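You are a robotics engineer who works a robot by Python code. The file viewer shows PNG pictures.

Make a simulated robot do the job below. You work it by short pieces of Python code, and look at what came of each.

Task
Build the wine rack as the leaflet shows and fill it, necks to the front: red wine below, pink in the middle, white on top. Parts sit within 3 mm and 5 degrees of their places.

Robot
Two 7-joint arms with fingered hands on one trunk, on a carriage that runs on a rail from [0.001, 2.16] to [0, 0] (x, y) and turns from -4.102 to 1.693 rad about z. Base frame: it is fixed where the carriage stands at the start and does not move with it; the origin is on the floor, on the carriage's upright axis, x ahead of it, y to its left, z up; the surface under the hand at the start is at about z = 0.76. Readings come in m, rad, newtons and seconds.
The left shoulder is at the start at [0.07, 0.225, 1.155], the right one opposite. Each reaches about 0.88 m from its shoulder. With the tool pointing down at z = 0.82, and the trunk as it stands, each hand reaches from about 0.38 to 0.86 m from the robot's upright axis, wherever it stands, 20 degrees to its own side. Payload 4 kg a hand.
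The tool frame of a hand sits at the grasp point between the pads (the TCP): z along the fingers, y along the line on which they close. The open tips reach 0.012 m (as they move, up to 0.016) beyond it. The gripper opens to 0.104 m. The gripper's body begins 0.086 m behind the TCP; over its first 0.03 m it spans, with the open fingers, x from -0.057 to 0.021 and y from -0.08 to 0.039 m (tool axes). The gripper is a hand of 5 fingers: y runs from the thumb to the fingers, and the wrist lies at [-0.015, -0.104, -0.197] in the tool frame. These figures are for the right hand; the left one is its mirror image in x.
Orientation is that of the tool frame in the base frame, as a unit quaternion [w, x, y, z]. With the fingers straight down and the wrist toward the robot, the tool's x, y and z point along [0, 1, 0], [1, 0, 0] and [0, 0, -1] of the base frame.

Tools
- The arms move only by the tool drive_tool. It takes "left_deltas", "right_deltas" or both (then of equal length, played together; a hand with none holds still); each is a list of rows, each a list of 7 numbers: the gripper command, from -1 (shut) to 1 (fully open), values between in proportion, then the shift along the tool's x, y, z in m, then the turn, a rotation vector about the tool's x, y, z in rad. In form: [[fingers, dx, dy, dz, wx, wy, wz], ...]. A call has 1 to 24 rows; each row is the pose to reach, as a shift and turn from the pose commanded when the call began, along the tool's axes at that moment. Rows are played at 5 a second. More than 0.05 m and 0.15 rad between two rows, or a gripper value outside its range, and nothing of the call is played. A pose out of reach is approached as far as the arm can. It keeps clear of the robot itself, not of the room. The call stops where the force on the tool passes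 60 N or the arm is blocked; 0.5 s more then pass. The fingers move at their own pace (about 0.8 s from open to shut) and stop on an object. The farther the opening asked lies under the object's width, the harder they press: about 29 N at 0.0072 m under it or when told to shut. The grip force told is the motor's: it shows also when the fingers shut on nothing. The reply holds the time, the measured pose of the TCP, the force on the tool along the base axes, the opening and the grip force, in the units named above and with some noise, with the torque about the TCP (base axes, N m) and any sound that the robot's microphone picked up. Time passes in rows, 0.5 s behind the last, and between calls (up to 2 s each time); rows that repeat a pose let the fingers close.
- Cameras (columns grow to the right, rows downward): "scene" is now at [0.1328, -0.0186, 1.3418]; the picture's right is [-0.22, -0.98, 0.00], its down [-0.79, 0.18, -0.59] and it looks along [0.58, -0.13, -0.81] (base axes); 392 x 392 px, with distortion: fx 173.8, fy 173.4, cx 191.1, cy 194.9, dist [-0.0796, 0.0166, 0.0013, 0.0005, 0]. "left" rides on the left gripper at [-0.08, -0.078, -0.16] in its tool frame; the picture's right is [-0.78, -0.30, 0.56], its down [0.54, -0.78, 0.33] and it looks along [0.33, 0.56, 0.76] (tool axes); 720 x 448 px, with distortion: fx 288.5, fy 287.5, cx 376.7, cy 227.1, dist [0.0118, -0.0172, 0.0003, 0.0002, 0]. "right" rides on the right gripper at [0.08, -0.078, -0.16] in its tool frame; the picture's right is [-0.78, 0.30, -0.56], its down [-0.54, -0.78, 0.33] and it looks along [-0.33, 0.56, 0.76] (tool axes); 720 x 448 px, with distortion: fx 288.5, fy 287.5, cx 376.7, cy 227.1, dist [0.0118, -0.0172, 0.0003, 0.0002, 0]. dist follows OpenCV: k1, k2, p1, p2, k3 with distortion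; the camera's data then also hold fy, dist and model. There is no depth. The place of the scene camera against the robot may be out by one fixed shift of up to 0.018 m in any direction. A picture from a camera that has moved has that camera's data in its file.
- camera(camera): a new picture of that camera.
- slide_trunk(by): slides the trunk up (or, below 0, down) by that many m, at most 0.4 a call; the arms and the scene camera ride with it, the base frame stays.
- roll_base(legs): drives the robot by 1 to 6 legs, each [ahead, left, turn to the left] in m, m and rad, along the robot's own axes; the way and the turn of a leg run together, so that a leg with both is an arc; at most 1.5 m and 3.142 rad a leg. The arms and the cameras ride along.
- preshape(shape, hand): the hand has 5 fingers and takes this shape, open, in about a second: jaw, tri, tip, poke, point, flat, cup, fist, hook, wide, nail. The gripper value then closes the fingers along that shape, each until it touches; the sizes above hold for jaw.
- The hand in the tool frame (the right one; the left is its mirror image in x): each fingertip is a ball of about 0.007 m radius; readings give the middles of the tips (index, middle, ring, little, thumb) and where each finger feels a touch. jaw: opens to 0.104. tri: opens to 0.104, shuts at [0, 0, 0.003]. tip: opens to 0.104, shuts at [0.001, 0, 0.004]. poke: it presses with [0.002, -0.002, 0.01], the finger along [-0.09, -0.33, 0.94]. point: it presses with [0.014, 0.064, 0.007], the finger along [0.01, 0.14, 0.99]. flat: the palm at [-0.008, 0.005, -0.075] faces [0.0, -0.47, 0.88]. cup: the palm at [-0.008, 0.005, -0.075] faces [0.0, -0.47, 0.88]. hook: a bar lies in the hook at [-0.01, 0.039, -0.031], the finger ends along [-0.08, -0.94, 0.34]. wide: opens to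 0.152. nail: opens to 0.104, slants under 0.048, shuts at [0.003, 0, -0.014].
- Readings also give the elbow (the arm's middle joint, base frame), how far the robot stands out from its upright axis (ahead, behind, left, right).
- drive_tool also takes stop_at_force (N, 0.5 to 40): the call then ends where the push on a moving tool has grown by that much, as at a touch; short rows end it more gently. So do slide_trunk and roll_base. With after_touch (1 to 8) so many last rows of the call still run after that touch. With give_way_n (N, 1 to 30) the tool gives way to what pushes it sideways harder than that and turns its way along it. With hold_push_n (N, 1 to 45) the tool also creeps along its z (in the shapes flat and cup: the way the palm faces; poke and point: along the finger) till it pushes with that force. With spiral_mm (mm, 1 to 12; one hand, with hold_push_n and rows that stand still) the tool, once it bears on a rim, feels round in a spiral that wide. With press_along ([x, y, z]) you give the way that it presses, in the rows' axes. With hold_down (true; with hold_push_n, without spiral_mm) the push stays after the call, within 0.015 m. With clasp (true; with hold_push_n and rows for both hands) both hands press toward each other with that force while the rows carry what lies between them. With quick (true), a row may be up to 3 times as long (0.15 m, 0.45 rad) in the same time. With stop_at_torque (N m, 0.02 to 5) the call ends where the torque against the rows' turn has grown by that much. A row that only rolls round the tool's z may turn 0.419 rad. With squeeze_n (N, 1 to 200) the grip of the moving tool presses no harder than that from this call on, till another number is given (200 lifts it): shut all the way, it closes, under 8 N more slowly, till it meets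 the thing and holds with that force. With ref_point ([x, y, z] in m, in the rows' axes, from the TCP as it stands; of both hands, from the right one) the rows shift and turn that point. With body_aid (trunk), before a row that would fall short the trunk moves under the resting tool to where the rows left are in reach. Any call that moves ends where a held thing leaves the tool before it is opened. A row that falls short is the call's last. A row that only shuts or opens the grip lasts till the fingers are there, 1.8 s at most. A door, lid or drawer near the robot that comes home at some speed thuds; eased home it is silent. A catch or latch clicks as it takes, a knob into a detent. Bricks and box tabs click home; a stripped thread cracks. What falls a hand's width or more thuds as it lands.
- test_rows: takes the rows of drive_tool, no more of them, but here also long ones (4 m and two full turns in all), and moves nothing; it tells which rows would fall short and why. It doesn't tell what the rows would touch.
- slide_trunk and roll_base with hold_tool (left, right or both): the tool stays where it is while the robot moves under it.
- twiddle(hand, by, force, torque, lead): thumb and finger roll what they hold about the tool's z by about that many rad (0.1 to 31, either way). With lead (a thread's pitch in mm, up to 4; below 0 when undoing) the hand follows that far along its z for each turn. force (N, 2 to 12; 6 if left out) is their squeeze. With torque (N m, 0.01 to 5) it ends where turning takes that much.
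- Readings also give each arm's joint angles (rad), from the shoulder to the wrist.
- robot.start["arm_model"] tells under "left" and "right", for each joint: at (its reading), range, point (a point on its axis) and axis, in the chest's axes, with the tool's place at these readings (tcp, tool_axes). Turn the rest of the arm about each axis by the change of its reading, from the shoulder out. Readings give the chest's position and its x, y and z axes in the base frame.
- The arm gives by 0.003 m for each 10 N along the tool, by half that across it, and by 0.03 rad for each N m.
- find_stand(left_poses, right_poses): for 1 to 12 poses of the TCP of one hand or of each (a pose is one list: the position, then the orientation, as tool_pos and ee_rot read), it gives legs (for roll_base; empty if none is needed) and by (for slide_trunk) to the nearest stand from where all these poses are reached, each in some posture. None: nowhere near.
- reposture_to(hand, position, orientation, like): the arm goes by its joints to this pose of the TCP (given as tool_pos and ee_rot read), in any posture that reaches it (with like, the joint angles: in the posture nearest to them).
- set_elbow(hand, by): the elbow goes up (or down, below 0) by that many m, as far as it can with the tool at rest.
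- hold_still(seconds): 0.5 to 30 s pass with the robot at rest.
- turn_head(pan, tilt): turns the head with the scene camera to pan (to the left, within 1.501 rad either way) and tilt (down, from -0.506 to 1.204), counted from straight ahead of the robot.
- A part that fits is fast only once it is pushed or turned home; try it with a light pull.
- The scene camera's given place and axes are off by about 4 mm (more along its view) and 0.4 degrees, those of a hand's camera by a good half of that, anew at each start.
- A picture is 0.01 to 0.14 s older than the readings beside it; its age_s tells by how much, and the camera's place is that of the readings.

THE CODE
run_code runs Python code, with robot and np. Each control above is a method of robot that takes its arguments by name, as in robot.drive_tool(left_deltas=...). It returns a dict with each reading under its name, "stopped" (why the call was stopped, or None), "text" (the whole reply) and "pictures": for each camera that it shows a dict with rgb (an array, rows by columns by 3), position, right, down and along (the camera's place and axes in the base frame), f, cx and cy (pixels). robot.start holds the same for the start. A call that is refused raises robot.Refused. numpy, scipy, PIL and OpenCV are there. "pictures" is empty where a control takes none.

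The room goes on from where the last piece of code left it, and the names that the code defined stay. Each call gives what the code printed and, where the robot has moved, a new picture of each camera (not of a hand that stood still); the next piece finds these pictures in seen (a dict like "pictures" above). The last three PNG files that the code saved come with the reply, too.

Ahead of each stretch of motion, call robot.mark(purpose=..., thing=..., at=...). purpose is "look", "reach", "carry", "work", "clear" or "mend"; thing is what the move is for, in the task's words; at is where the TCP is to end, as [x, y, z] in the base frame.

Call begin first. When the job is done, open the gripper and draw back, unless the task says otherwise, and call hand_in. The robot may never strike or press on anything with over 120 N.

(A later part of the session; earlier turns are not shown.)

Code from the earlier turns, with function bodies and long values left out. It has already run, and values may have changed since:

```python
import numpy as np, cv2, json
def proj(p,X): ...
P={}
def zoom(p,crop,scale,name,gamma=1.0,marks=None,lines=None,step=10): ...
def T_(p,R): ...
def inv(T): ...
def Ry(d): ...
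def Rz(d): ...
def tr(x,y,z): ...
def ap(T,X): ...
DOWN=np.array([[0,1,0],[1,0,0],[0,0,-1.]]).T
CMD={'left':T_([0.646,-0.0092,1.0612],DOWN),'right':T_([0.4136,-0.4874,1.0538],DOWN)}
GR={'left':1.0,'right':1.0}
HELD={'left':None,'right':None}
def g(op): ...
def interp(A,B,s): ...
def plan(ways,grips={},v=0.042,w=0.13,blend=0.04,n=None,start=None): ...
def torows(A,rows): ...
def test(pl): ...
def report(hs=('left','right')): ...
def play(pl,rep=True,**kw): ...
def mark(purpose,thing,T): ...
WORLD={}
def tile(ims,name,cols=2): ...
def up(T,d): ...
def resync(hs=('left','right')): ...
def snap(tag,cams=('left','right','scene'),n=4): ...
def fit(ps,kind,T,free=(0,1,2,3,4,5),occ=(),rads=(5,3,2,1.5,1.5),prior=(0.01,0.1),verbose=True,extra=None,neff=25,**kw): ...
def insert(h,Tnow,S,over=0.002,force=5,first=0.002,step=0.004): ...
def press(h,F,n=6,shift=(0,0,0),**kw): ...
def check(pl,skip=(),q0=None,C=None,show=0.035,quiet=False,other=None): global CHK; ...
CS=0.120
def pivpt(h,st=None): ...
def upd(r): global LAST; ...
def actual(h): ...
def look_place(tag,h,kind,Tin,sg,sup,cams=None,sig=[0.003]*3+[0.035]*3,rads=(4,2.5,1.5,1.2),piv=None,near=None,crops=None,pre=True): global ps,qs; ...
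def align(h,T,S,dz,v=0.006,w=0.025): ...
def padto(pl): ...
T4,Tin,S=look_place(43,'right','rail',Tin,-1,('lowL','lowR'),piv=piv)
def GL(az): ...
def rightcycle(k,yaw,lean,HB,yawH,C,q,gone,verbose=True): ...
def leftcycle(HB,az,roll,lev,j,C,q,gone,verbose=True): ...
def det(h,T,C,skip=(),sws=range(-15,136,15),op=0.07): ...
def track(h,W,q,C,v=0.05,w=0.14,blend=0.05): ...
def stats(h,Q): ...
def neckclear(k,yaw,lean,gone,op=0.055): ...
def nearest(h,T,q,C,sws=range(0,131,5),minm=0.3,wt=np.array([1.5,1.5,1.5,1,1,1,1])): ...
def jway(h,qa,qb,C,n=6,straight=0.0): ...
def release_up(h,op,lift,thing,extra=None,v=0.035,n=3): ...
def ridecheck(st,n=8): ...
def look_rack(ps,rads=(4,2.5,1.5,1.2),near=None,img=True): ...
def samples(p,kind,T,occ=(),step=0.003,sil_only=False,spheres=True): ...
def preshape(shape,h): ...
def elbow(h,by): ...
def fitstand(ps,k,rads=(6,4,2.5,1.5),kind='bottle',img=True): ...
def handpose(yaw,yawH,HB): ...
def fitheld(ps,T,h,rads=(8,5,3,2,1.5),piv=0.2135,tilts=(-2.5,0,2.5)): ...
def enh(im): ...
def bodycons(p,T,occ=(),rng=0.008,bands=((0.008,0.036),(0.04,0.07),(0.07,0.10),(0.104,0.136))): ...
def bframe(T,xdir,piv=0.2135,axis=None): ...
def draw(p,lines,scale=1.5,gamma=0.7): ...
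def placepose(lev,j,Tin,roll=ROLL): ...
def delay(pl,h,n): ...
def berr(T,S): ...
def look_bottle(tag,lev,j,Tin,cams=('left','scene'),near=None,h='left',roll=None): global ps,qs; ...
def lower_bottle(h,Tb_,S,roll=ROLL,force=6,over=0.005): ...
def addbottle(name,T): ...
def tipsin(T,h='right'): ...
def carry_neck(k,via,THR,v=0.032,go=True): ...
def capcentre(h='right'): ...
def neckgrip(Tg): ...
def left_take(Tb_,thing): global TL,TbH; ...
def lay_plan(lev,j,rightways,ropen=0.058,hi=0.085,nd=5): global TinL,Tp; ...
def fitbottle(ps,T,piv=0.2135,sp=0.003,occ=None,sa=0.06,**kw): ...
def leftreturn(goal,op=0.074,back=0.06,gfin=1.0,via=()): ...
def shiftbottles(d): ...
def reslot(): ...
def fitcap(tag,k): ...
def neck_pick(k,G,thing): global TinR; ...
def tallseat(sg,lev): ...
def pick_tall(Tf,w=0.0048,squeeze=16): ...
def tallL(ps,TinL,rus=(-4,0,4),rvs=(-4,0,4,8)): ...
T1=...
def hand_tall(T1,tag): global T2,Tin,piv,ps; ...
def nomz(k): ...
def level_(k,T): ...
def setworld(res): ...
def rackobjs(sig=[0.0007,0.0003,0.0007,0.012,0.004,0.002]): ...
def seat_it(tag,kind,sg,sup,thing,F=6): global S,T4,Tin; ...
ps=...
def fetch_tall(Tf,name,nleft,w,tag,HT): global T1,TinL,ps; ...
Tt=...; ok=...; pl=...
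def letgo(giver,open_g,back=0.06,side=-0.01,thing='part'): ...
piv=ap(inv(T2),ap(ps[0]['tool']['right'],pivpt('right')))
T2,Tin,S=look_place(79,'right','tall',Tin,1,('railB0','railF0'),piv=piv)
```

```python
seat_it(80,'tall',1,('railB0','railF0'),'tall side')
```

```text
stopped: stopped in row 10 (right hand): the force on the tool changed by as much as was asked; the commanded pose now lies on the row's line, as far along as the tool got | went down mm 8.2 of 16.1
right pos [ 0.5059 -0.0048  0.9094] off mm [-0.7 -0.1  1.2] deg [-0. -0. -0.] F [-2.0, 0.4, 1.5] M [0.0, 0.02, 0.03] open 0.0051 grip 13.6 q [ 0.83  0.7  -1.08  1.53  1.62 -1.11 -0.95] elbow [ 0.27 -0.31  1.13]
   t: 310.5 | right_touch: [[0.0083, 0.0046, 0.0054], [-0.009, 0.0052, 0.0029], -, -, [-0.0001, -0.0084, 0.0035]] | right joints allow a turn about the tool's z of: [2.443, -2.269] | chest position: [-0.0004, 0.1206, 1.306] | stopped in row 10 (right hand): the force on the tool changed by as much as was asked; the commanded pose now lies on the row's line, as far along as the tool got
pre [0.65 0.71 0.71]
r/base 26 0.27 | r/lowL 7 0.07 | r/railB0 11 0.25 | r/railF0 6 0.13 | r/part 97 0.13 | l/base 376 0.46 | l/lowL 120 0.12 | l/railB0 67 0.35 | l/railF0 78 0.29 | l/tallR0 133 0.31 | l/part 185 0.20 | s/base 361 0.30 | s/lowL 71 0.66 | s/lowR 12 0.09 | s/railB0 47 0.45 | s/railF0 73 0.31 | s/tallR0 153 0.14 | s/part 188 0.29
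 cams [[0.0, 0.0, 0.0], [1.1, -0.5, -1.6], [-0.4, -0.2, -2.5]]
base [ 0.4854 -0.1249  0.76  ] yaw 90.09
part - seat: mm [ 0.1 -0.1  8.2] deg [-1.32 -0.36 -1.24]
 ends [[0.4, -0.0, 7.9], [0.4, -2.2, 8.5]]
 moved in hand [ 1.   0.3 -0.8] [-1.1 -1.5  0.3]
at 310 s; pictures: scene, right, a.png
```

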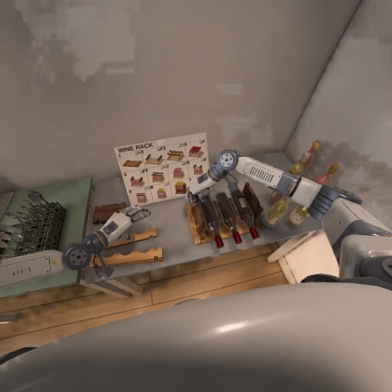

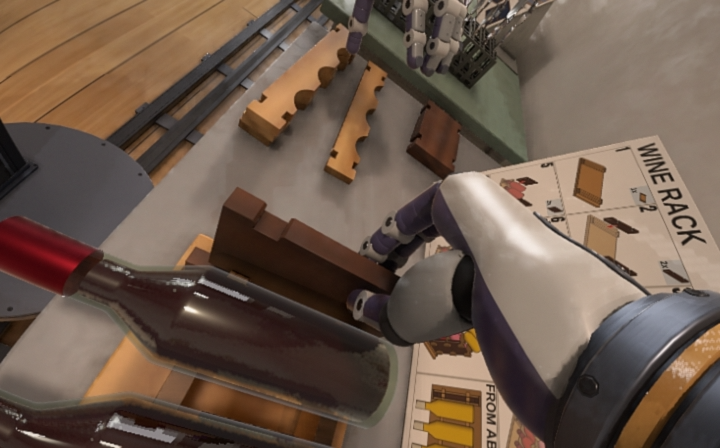

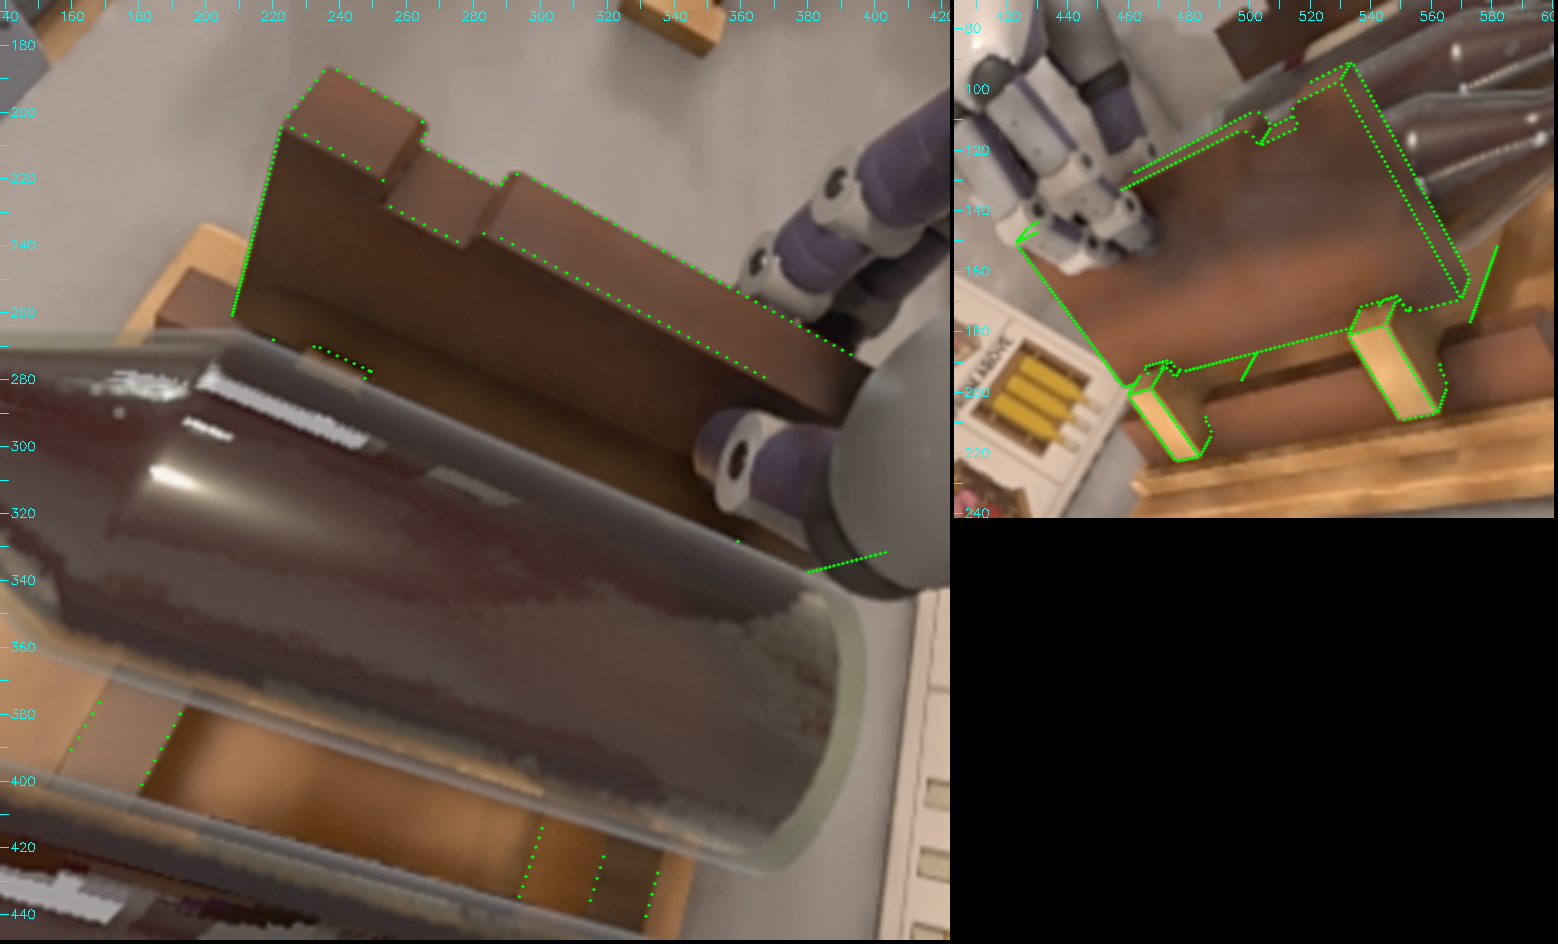

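```python
def ease(h,Tnow,S,F=4,n=7,gain=1.2):
    A=actual(h); dz=Tnow[2,3]-S[2,3]; Tt=interp(A,up(S,dz)@inv(Tnow)@A,gain); dn=A[:3,:3].T@np.array([0,0,-1.])
    rows=torows(A,[(interp(A,Tt,min(1,(i+1)/3)),GR[h]) for i in range(n)])
    r=robot.drive_tool(**{h+'_deltas':rows},hold_push_n=F,press_along=[float(x) for x in dn]); upd(r); A2=actual(h); CMD[h]=A2
    print('stopped:',r['stopped'],'| moved mm',((A2[:3,3]-A[:3,3])*1e3).round(1)); report((h,))
mark('work','tall side',S@inv(Tin))
ease('right',T4,S,F=5,n=9)
T4,Tin,S=look_place(81,'right','tall',Tin,1,('railB0','railF0'),piv=piv)
```

```text
stopped: None | moved mm [ 1.5 -0.3 -1.4]
right pos [ 0.5079 -0.0044  0.9076] off mm [-0.2  0.6  0.8] deg [ 0.1 -0.   0.1] F [-1.6, -0.2, 3.9] M [-0.08, -0.02, -0.02] open 0.0048 grip 14.1 q [ 0.82  0.7  -1.07  1.5   1.66 -1.12 -1.01] elbow [ 0.28 -0.31  1.12]
   t: 312.5 | left_mean force: [0.17, -0.02, 0.03] | right_mean force: [-1.64, -0.19, 4.98] | right_touch: [[0.0097, 0.0053, 0.0047], [-0.0085, 0.0057, 0.0034], -, -, [0.0003, -0.009, 0.0041]] | right joints allow a turn about the tool's z of: [2.443, -2.269] | chest position: [-0.0006, 0.1207, 1.3061]
pre [0.7  0.71 0.71]
r/base 23 0.13 | r/lowL 6 0.07 | r/railB0 10 0.24 | r/railF0 7 0.12 | r/part 94 0.13 | l/base 390 0.48 | l/lowL 116 0.11 | l/railB0 63 0.31 | l/railF0 76 0.24 | l/tallR0 133 0.26 | l/part 192 0.22 | s/base 351 0.28 | s/lowL 72 0.65 | s/lowR 12 0.09 | s/railB0 49 0.46 | s/railF0 60 0.50 | s/tallR0 156 0.12 | s/part 186 0.22
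 cams [[0.0, 0.0, 0.0], [0.2, -0.1, -1.3], [-0.3, -0.2, -1.9]]
base [ 0.4856 -0.1252  0.76  ] yaw 89.87
part - seat: mm [-0.3 -0.5  7.7] deg [-0.58 -0.64 -0.89]
 ends [[0.2, -0.2, 7.1], [0.2, -1.7, 8.2]]
 moved in hand [-1.   0.7  0.8] [-0.8 -0.8  0.6]
at 313 s; pictures: scene, a.png
```

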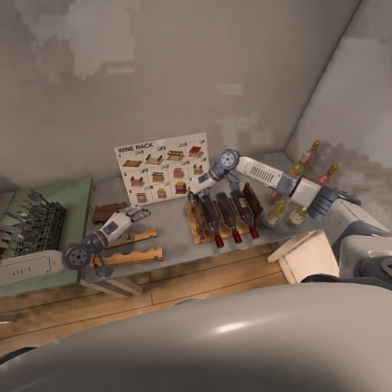

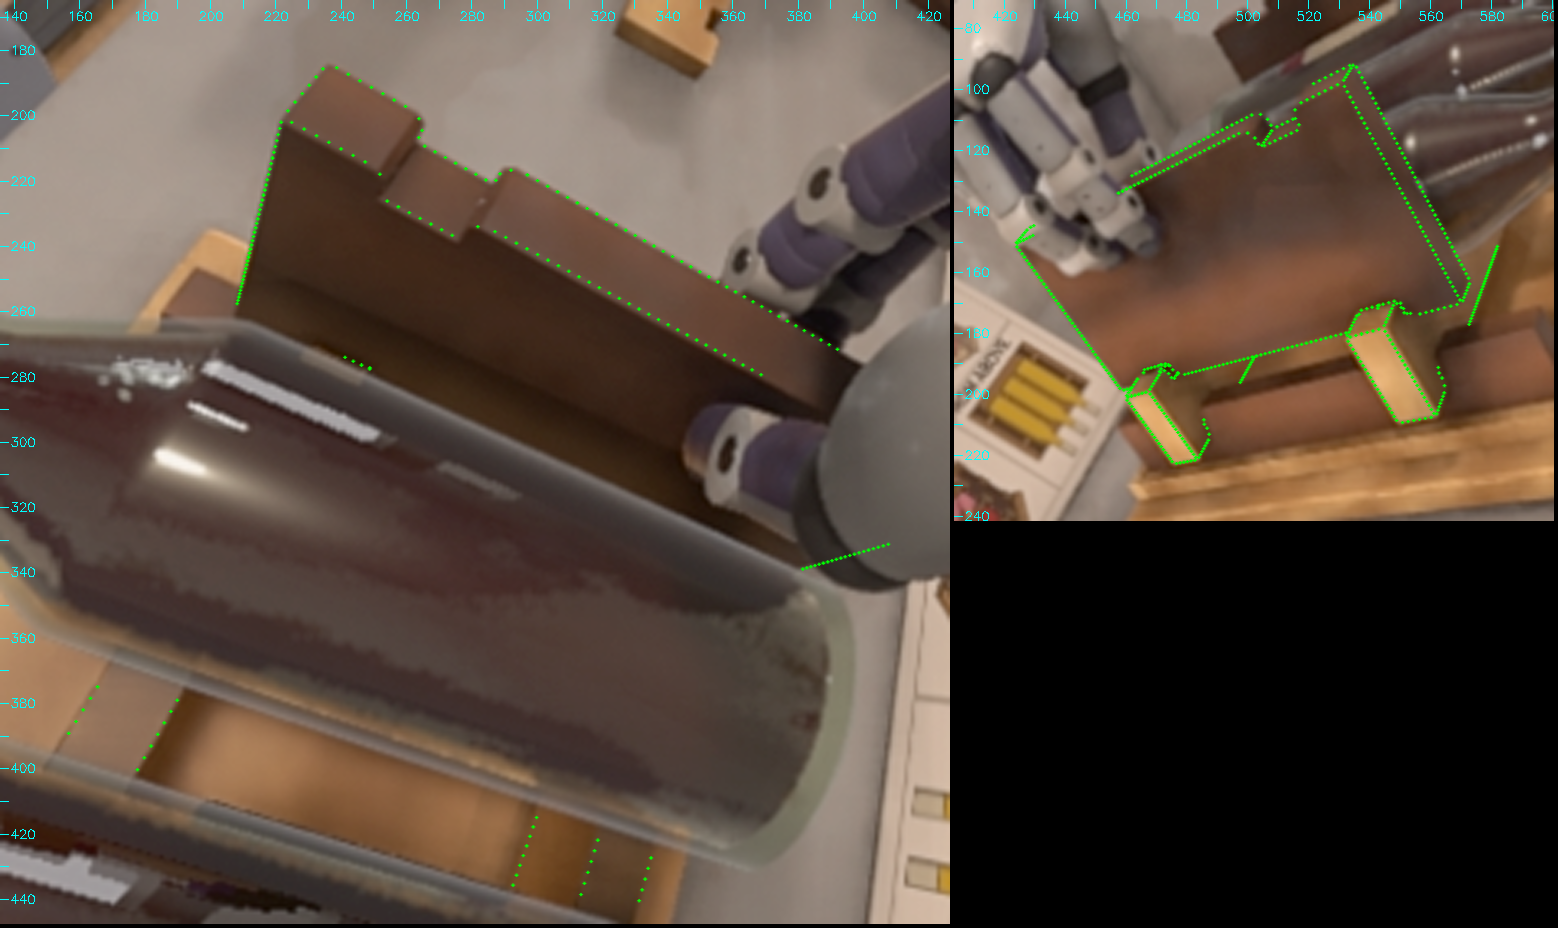

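```python
A=actual('right'); CMD['right']=A
play({'right':[(tr(-0.0004,0.0003,0.003)@A,-1),(tr(-0.0008,0.0016,0.0045)@A,-1)]})
T2,Tin,S=look_place(82,'right','tall',Tin,1,('railB0','railF0'),piv=piv)
```

```text
right pos [ 0.507  -0.0025  0.9101] off mm [-0.3  0.9 -1.2] deg [0.2 0.1 0.2] F [0.7, -1.4, 0.0] M [-0.01, 0.01, 0.03] open 0.0044 grip 14.1 q [ 0.82  0.7  -1.07  1.51  1.66 -1.12 -1.  ] elbow [ 0.28 -0.31  1.12]
   t: 313.4 | right_touch: [[0.0095, 0.0048, 0.0046], [-0.0085, 0.0053, 0.0039], -, -, [0.0007, -0.0085, 0.0037]] | right joints allow a turn about the tool's z of: [2.443, -2.269] | chest position: [0.0001, 0.1206, 1.306]
pre [0.59 0.62 0.63]
r/base 25 0.19 | r/lowL 7 0.16 | r/railB0 10 0.36 | r/railF0 6 0.10 | r/part 91 0.17 | l/base 358 0.41 | l/lowL 118 0.12 | l/railB0 61 0.31 | l/railF0 79 0.28 | l/tallR0 135 0.34 | l/part 208 0.32 | s/base 357 0.34 | s/lowL 70 0.44 | s/lowR 12 0.12 | s/railB0 47 0.35 | s/railF0 57 0.42 | s/tallR0 159 0.19 | s/part 172 0.25
 cams [[0.0, 0.0, 0.0], [0.6, 0.1, -1.3], [-0.6, -0.1, -2.3]]
base [ 0.4852 -0.1248  0.76  ] yaw 89.90
part - seat: mm [-0.6  0.8  9.5] deg [-0.48 -0.66  1.09]
 ends [[-0.1, -0.6, 8.9], [-0.1, 1.3, 10.0]]
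 moved in hand [ 0.3 -1.3  0.6] [0.  1.8 0.2]
at 313 s; pictures: scene, a.png
```

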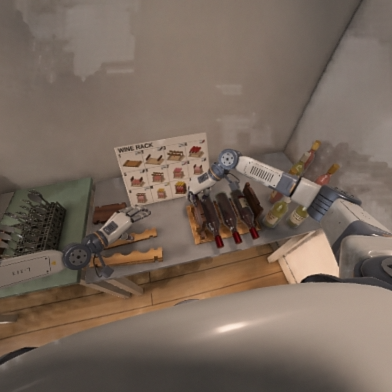

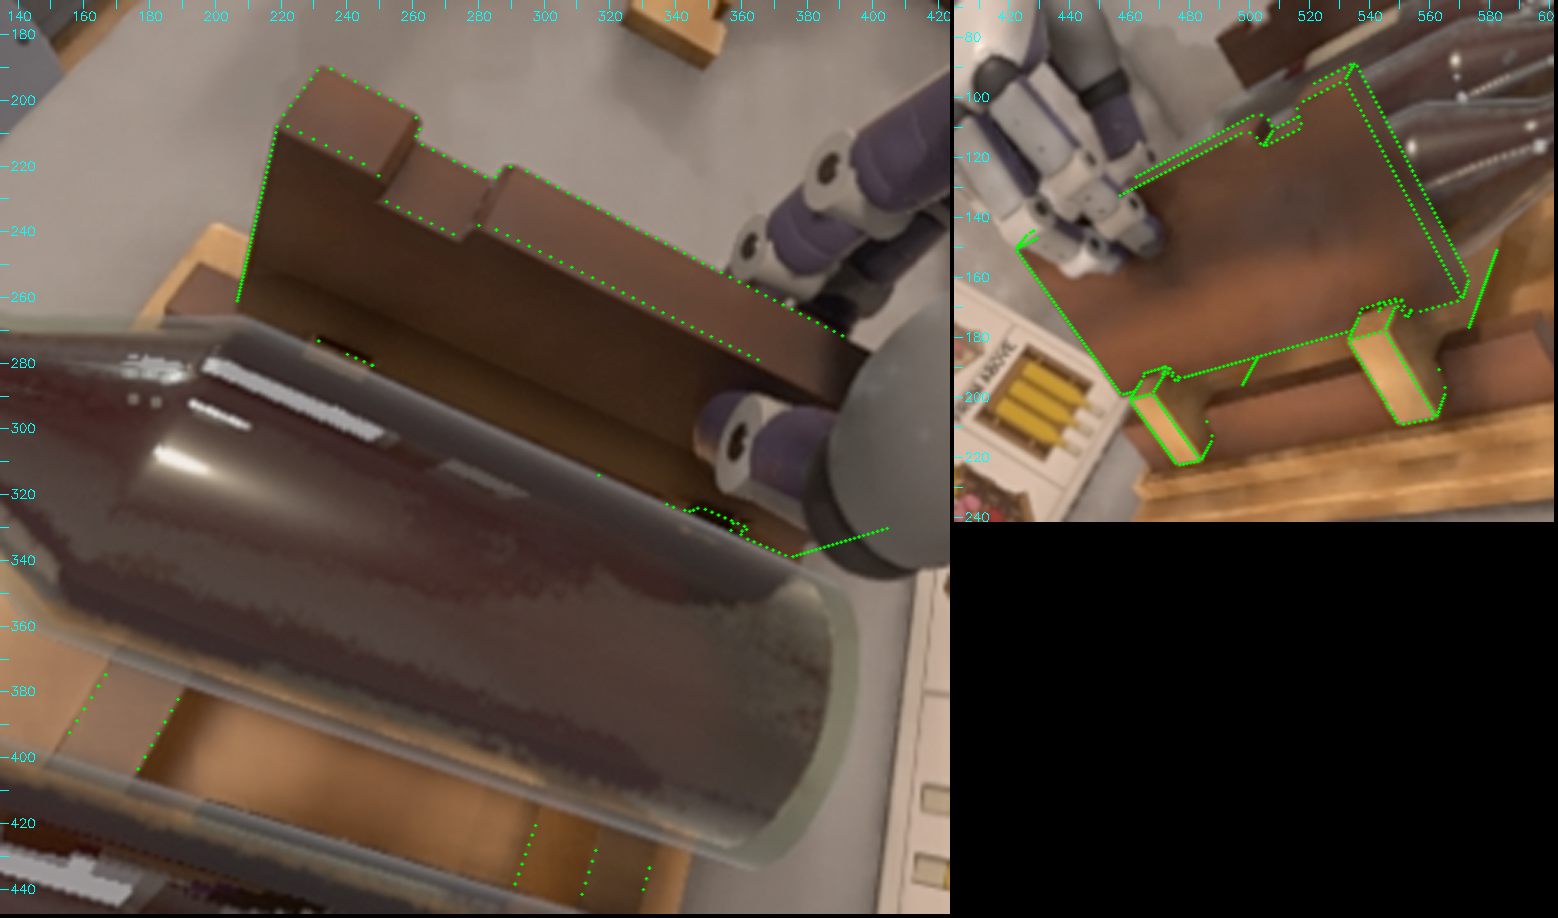

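```python
T3=insert('right',T2,tr(0,0.001,0)@S,over=0.003,force=7,first=0.0,step=0.002)
if T3[2,3]-S[2,3]<0.003:
    mark('work','tall side',actual('right')); press('right',6)
T4,Tin,S=look_place(83,'right','tall',Tin,1,('railB0','railF0'),piv=piv)
```

```text
stopped: stopped in row 6 (right hand): the force on the tool changed by as much as was asked; the commanded pose now lies on the row's line, as far along as the tool got | went down mm 2.7 of 9.5
right pos [ 0.509  -0.0032  0.9078] off mm [ 0.6 -0.5  0.7] deg [0.1 0.  0.1] F [-0.4, 0.2, 0.8] M [-0.02, -0.06, 0.0] open 0.0046 grip 13.6 q [ 0.81  0.7  -1.06  1.5   1.67 -1.12 -1.  ] elbow [ 0.27 -0.31  1.12]
   t: 315.1 | right_touch: [[0.0096, 0.0035, 0.0046], [-0.0078, 0.005, 0.0047], -, -, [0.0009, -0.0089, 0.0039]] | right joints allow a turn about the tool's z of: [2.443, -2.269] | chest position: [0.0001, 0.1206, 1.3059] | stopped in row 6 (right hand): the force on the tool changed by as much as was asked; the commanded pose now lies on the row's line, as far along as the tool got
pre [0.66 0.66 0.66]
r/base 21 0.17 | r/lowL 7 0.09 | r/railB0 8 0.45 | r/railF0 8 0.19 | r/part 117 0.14 | l/base 360 0.44 | l/lowL 119 0.13 | l/railB0 62 0.34 | l/railF0 74 0.29 | l/tallR0 135 0.31 | l/part 199 0.32 | s/base 379 0.32 | s/lowL 70 0.39 | s/lowR 8 0.15 | s/railB0 48 0.33 | s/railF0 62 0.38 | s/tallR0 153 0.14 | s/part 186 0.35
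 cams [[0.0, 0.0, 0.0], [0.9, 0.4, -0.5], [-1.0, -0.2, -2.2]]
base [ 0.4859 -0.1241  0.76  ] yaw 89.99
part - seat: mm [0.  1.5 7.7] deg [ 0.21 -0.82  0.08]
 ends [[0.7, 1.6, 7.0], [0.7, 1.8, 8.4]]
 moved in hand [ 0.   0.7 -0.2] [-0.1 -0.1  1. ]
at 315 s; pictures: scene, a.png
```

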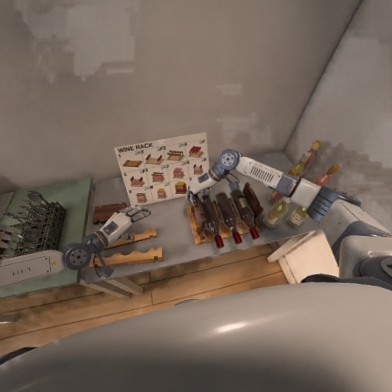

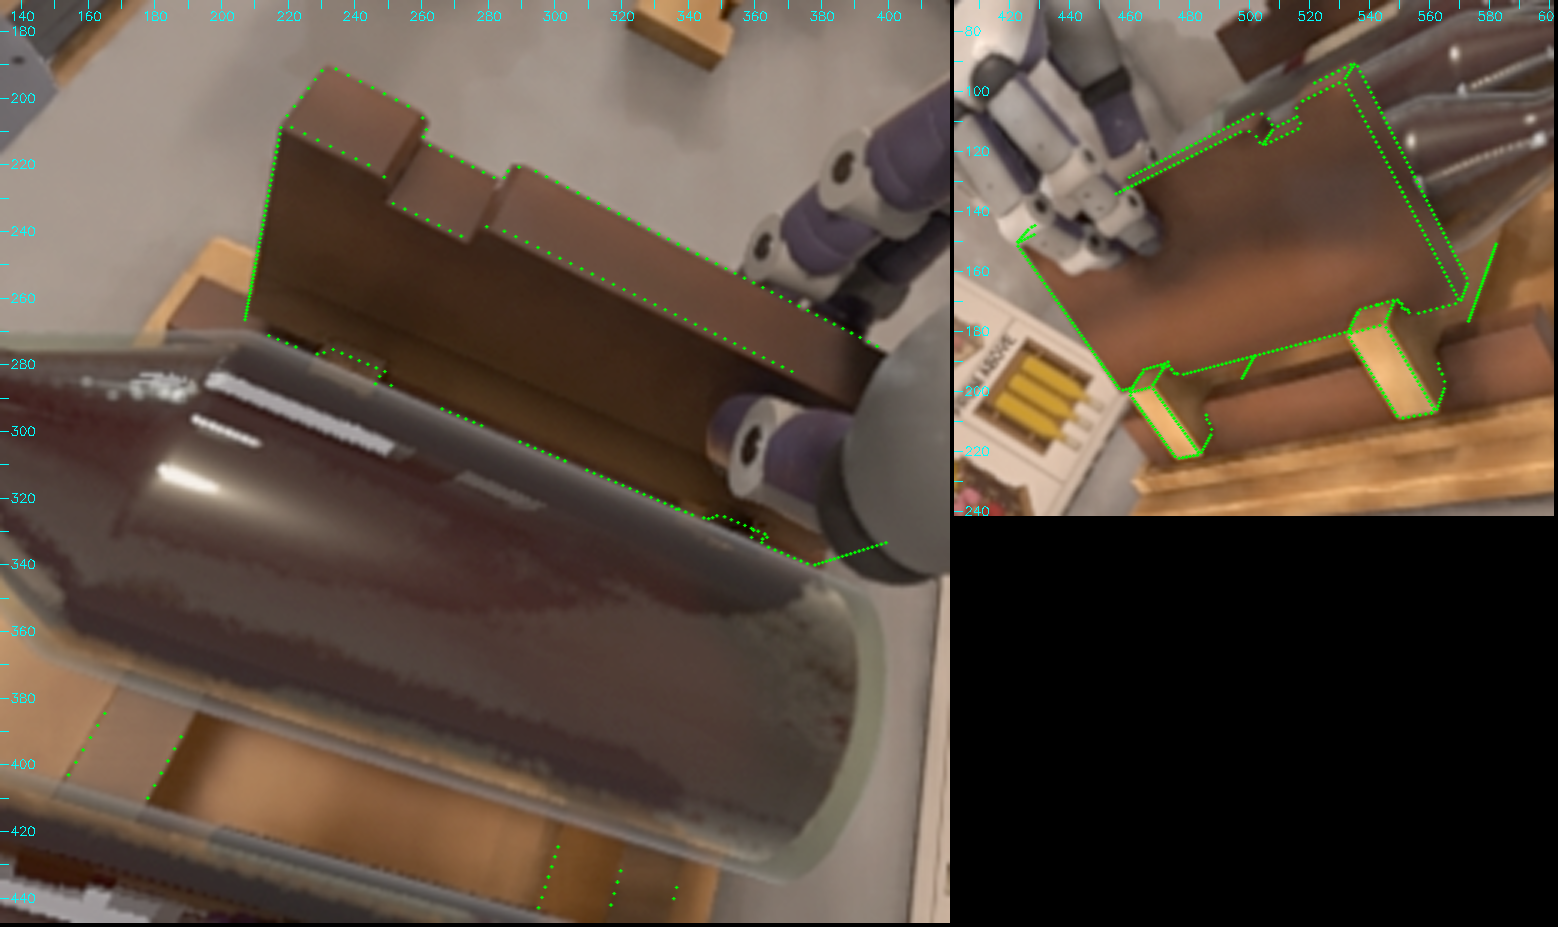

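```python
for k in('railB0','railF0'):
    T=WORLD[k][1]; print(k,ap(T,[-CS,0.013,0]).round(4),ap(T,[CS,0.013,0]).round(4))
print('board notches',ap(T4,[-0.05,-0.037,0]).round(4),ap(T4,[0.05,-0.037,0]).round(4))
pl_=snap(84,('left','right'),n=12)
tile([zoom(pl_[0],(445,170,505,225),13,None,gamma=0.6),zoom(pl_[0],(520,155,580,210),13,None,gamma=0.6),zoom(pl_[1],(325,305,385,350),13,None,gamma=0.45),zoom(pl_[1],(210,255,270,300),13,None,gamma=0.45)],'a.png')
```

```text
railB0 [ 0.5372 -0.0061  0.8322] [ 0.5351 -0.2461  0.8322]
railF0 [ 0.4364 -0.0051  0.8322] [ 0.4352 -0.2451  0.8322]
board notches [ 0.4374 -0.0035  0.8391] [ 0.5374 -0.0043  0.8405]
at 315 s; pictures: a.png
```

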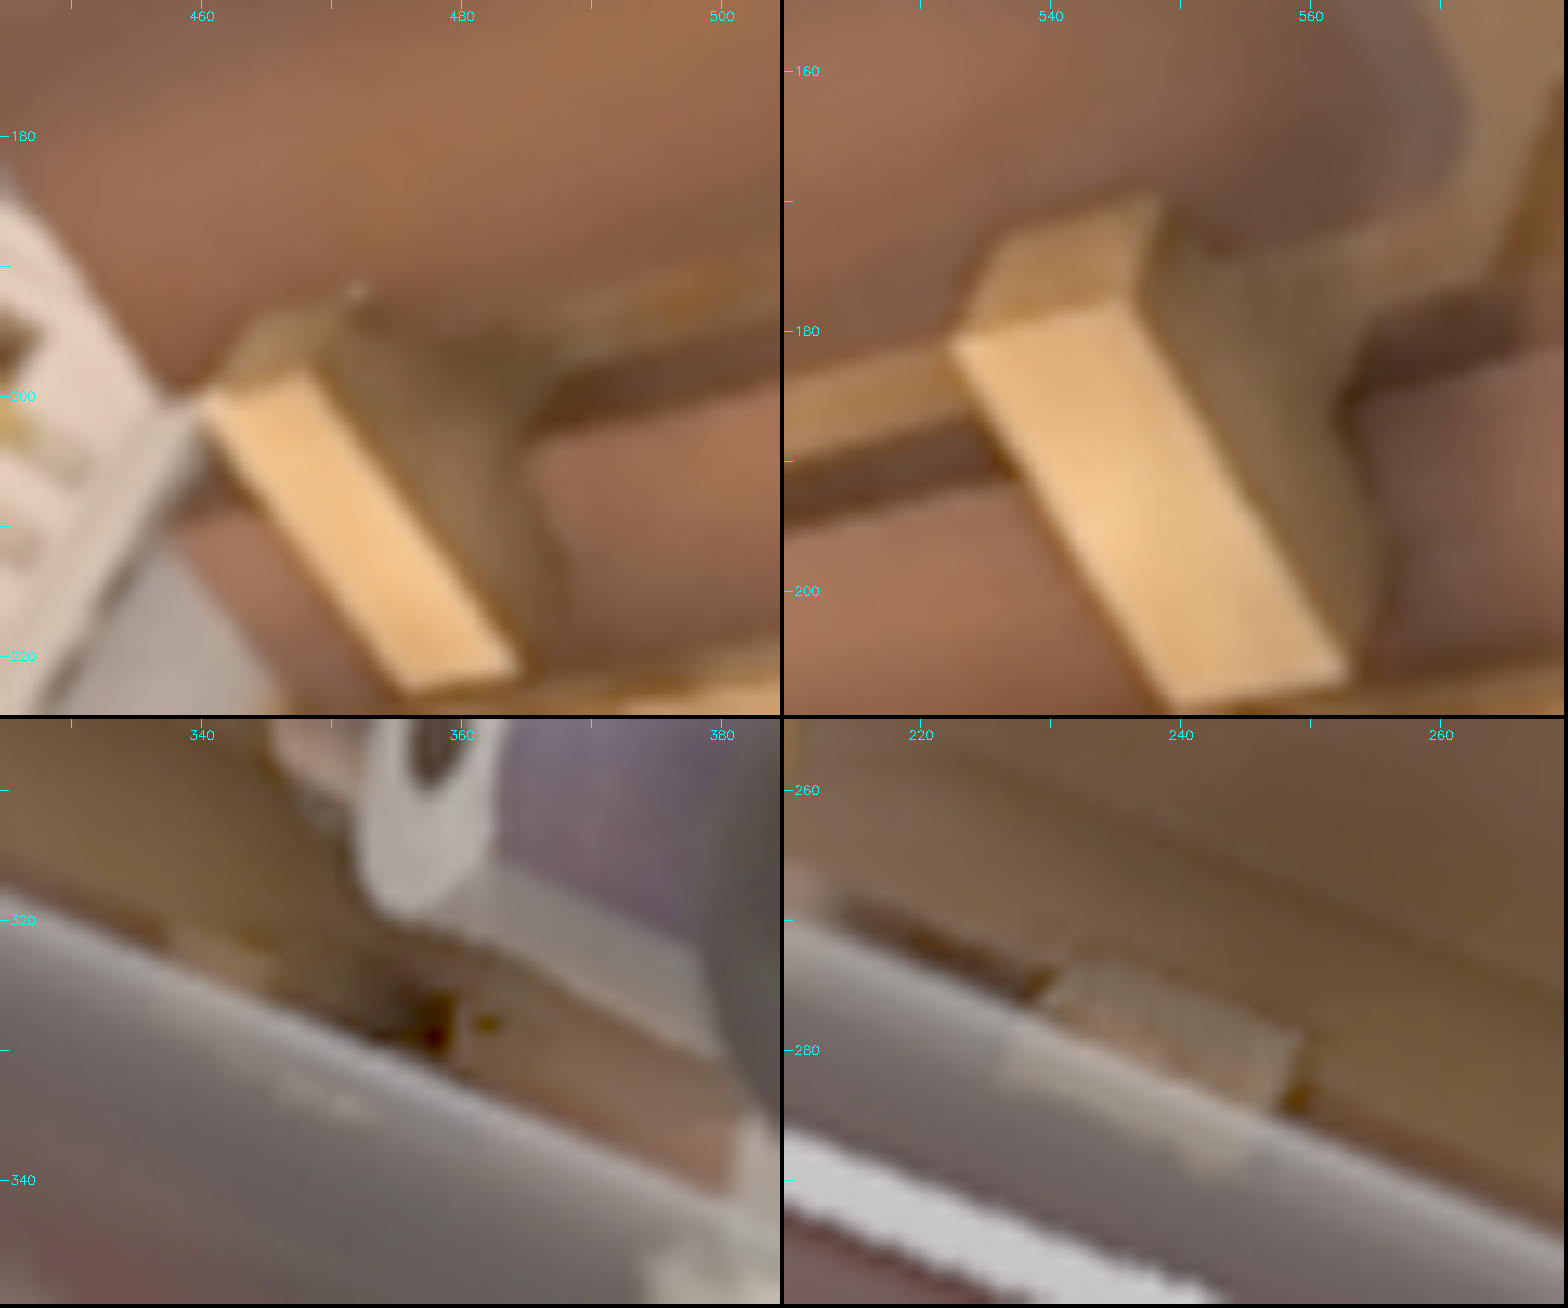

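```python
mark('work','tall side',S@inv(Tin))
press('right',5,n=9,shift=(-0.0026,-0.001,0))
T4,Tin,S=look_place(85,'right','tall',Tin,1,('railB0','railF0'),piv=piv)
```

```text
stopped: None | moved mm [-1.8 -0.8  0.4]
right pos [ 0.5063 -0.0036  0.9073] off mm [-0.3 -0.1 -0.2] deg [-0.1 -0.   0.1] F [1.4, -0.5, 5.0] M [0.01, -0.05, 0.02] open 0.0048 grip 14.2 q [ 0.81  0.7  -1.06  1.5   1.67 -1.12 -1.  ] elbow [ 0.27 -0.31  1.12]
   t: 317.1 | left_mean force: [-0.05, 0.17, 0.09] | right_mean force: [2.16, -0.63, 4.86] | right_touch: [[0.0099, 0.0038, 0.0047], [-0.0082, 0.0051, 0.004], -, -, [0.001, -0.009, 0.0046]] | right joints allow a turn about the tool's z of: [2.443, -2.269] | chest position: [-0.0, 0.1206, 1.3061]
pre [0.59 0.63 0.62]
r/base 21 0.14 | r/lowL 8 0.03 | r/railB0 10 0.17 | r/part 87 0.18 | l/base 351 0.51 | l/lowL 115 0.15 | l/railB0 61 0.29 | l/railF0 74 0.21 | l/tallR0 132 0.28 | l/part 189 0.31 | s/base 380 0.27 | s/lowL 73 0.31 | s/lowR 8 0.06 | s/railB0 45 0.28 | s/railF0 60 0.39 | s/tallR0 154 0.13 | s/part 180 0.29
 cams [[0.0, 0.0, 0.0], [0.1, 0.3, -1.8], [-1.0, -0.1, -2.3]]
base [ 0.4851 -0.1234  0.76  ] yaw 89.91
part - seat: mm [-0.6  0.9  8.2] deg [ 1.35 -1.01  0.08]
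 ends [[0.2, 1.9, 7.3], [0.2, 2.0, 9.1]]
 moved in hand [ 0.7  0.2 -0.3] [ 1.1 -0.2  0. ]
at 317 s; pictures: scene, a.png
```

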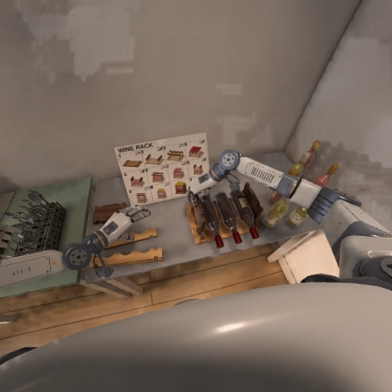

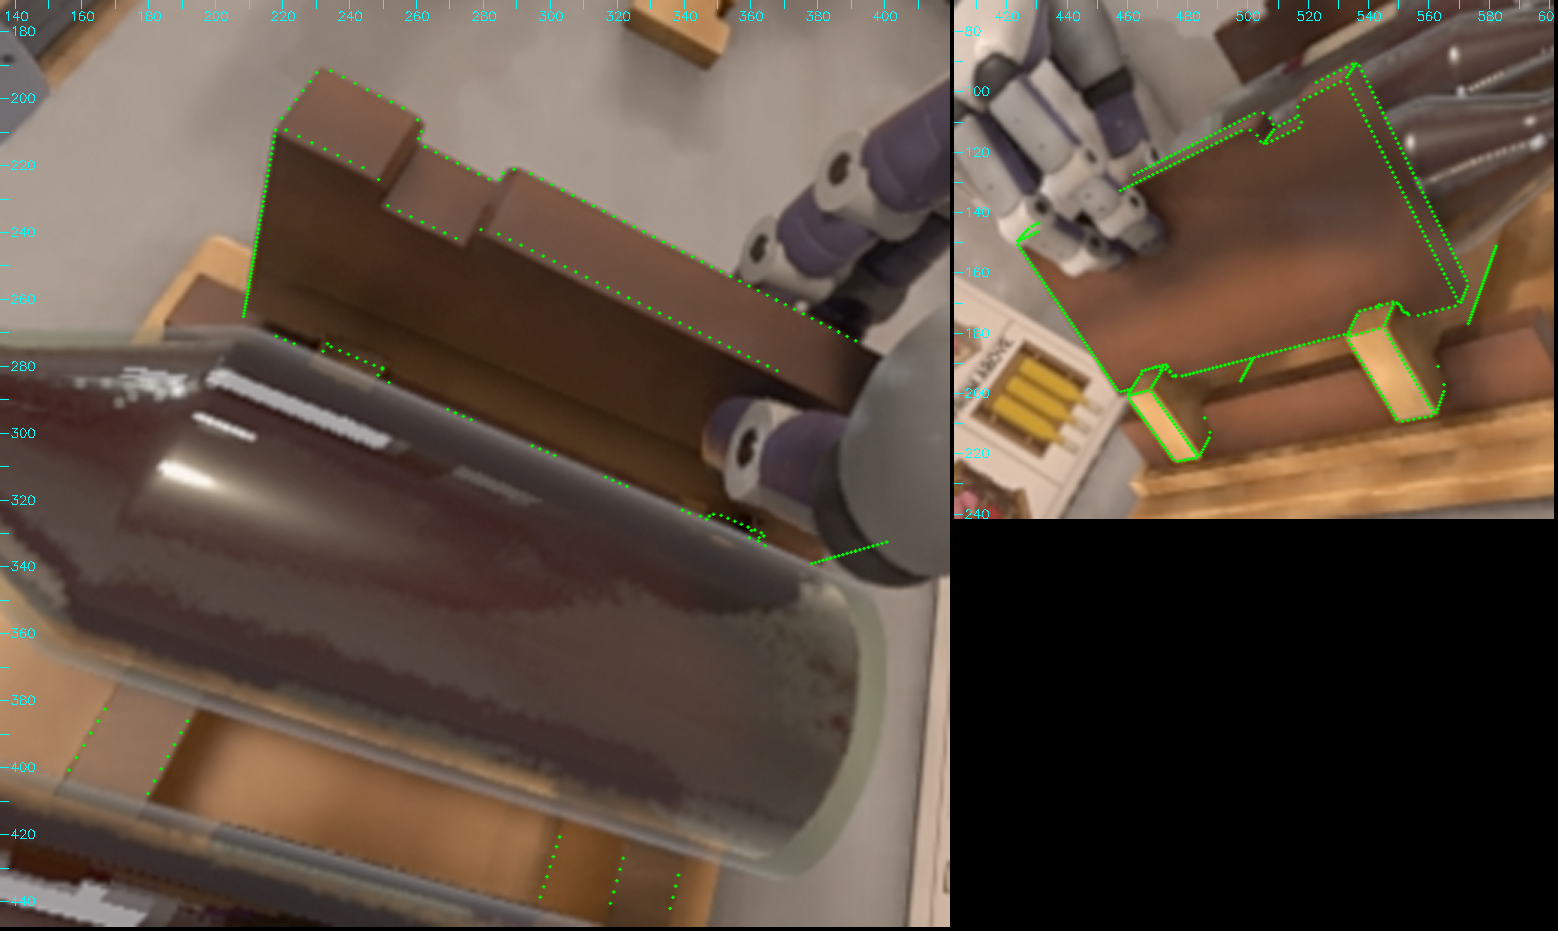

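```python
def ov(p,items,crop,scale,gamma=0.55):
    im=zoom(p,crop,scale,None,gamma); cols=[(0,255,0),(0,200,255),(255,0,255),(255,255,0)]
    for c,(kind,T) in zip(cols,items):
        X,D,W=samples(p,kind,T,[o for o in items if o[1] is not T],step=0.0012,spheres=False)
        if len(X):
            for q in (proj(p,ap(T,X))-np.array(crop[:2])+0.5)*scale-0.5: cv2.circle(im,(int(q[0]*16),int(q[1]*16)),16,c,-1,cv2.LINE_AA,4)
    return im
ims=[]
for tag in(79,82,85):
    pp=[P['right%d'%tag],P['left%d'%tag]]; A=pp[0]['tool']['right']
    T=fit(pp,'tall',A@Tin,occ=list(WORLD.values()),rads=(4,2.5,1.5,1.2),prior=(0.003,0.03))
    it=[('tall',T),WORLD['railB0'],WORLD['railF0']]
    ims+=[ov(pp[1],it,(445,170,495,215),10),ov(pp[1],it,(520,150,570,195),10),ov(pp[0],it,(325,305,375,350),10,0.45)]
    print(tag,ap(T,[-0.05,-0.037,0]).round(4),ap(T,[0.05,-0.037,0]).round(4))
tile(ims,'a.png',cols=3)
```

```text
fit tall n [111, 207] med 0.26 moved [-0.7  0.7  0.6  1.1  0.8 -2.1] sd [0.07 0.14 0.1  0.12 0.1  0.11]
79 [ 0.4353 -0.0084  0.8493] [ 0.5353 -0.0088  0.8497]
 fit tall n [92, 195] med 0.43 moved [-0.8 -1.4  0.  -0.9  0.5 -1.1] sd [0.07 0.15 0.11 0.16 0.11 0.12]
82 [ 0.4365 -0.006   0.8405] [ 0.5365 -0.0047  0.8415]
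 fit tall n [109, 192] med 0.34 moved [-0.1 -0.4 -0.5  0.2  0.3 -0.2] sd [0.08 0.15 0.08 0.1  0.09 0.12]
85 [ 0.4363 -0.0026  0.8392] [ 0.5362 -0.0034  0.8405]
at 317 s; pictures: a.png
```

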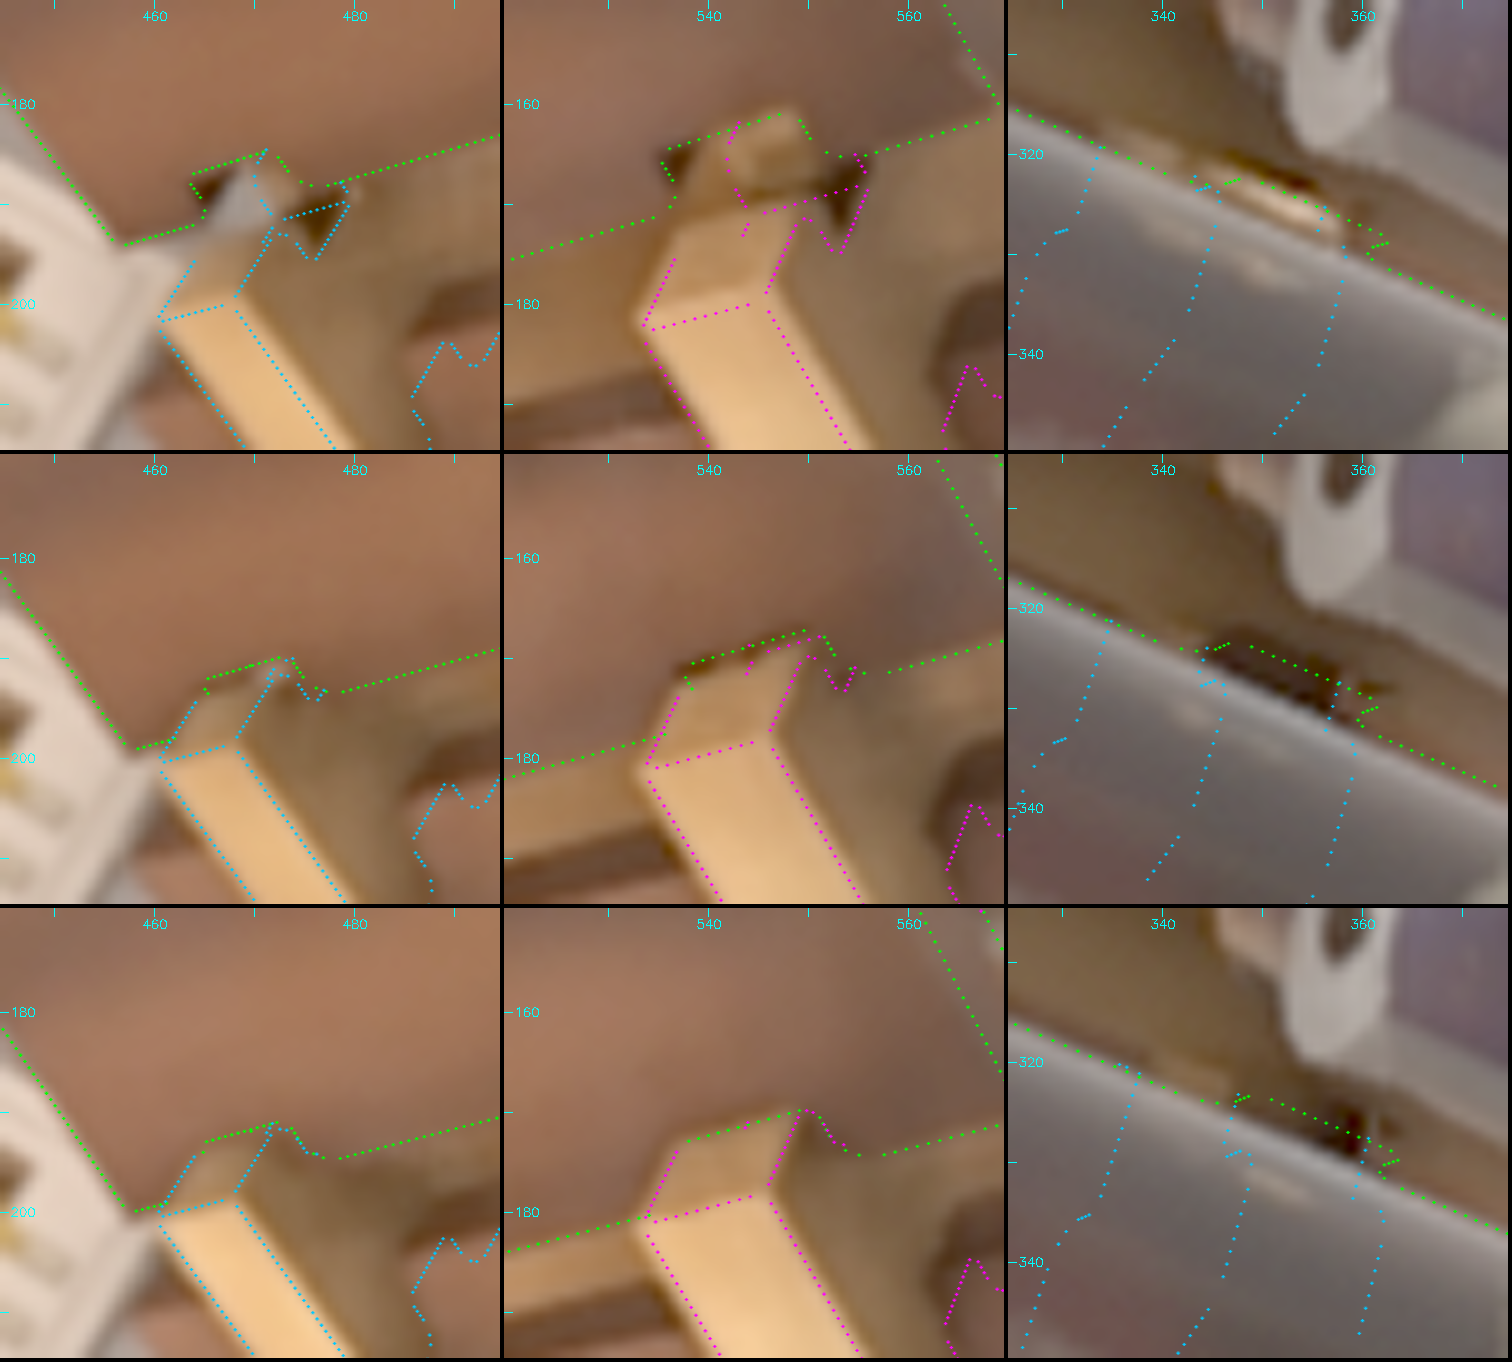

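```python
def press_rock(h,F,offs,squeeze=None):
    A=actual(h); dn=A[:3,:3].T@np.array([0,0,-1.]); rows=[[GR[h]]+list(map(float,A[:3,:3].T@np.array(o,float)))+[0,0,0] for o in offs]
    r=robot.drive_tool(**{h+'_deltas':rows},hold_push_n=F,press_along=[float(x) for x in dn],**({'squeeze_n':squeeze} if squeeze else {})); upd(r); A2=actual(h); CMD[h]=A2
    print('stopped:',r['stopped'],'| moved mm',((A2[:3,3]-A[:3,3])*1e3).round(1)); report((h,))
mark('work','tall side',S@inv(Tin))
press_rock('right',14,[(x,0,0) for x in(0.001,0.0015,0.0015,0.0015,0.003,0.003,0.0,-0.001,0.0,0.0015,0.0015)],squeeze=24)
T4,Tin,S=look_place(86,'right','tall',Tin,1,('railB0','railF0'),piv=piv)
```

```text
stopped: None | moved mm [ 0.3 -0.6 -1.5]
right pos [ 0.507  -0.0043  0.9067] off mm [ 0.1 -0.3  0.7] deg [-0.  -0.1  0. ] F [0.0, -2.2, 13.1] M [0.01, 0.02, 0.01] open 0.0043 grip 23.9 q [ 0.81  0.69 -1.05  1.5   1.66 -1.12 -1.  ] elbow [ 0.27 -0.31  1.12]
   t: 319.5 | right_touch: [[0.0079, 0.0053, 0.0048], [-0.0081, 0.0046, 0.0035], -, -, [0.001, -0.0089, 0.0023]] | right joints allow a turn about the tool's z of: [2.443, -2.269] | chest position: [-0.0019, 0.1222, 1.3047]
pre [0.53 0.61 0.63]
r/base 23 0.25 | r/lowL 9 0.12 | r/railB0 14 0.32 | r/railF0 8 0.22 | r/part 93 0.17 | l/base 358 0.49 | l/lowL 117 0.15 | l/railB0 60 0.39 | l/railF0 73 0.29 | l/tallR0 132 0.34 | l/part 196 0.35 | s/base 377 0.31 | s/lowL 72 0.30 | s/lowR 10 0.22 | s/railB0 47 0.32 | s/railF0 54 0.38 | s/tallR0 150 0.15 | s/part 161 0.37
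 cams [[0.0, 0.0, 0.0], [0.9, 0.0, -1.0], [-0.6, -0.1, -2.4]]
base [ 0.4852 -0.1239  0.76  ] yaw 90.01
part - seat: mm [-0.6  1.4  7.7] deg [ 1.92 -0.85 -0.46]
 ends [[0.1, 3.3, 7.1], [0.1, 2.5, 8.5]]
 moved in hand [-0.6  1.1 -0.6] [ 0.7 -0.5 -0.5]
at 320 s; pictures: scene, a.png
```

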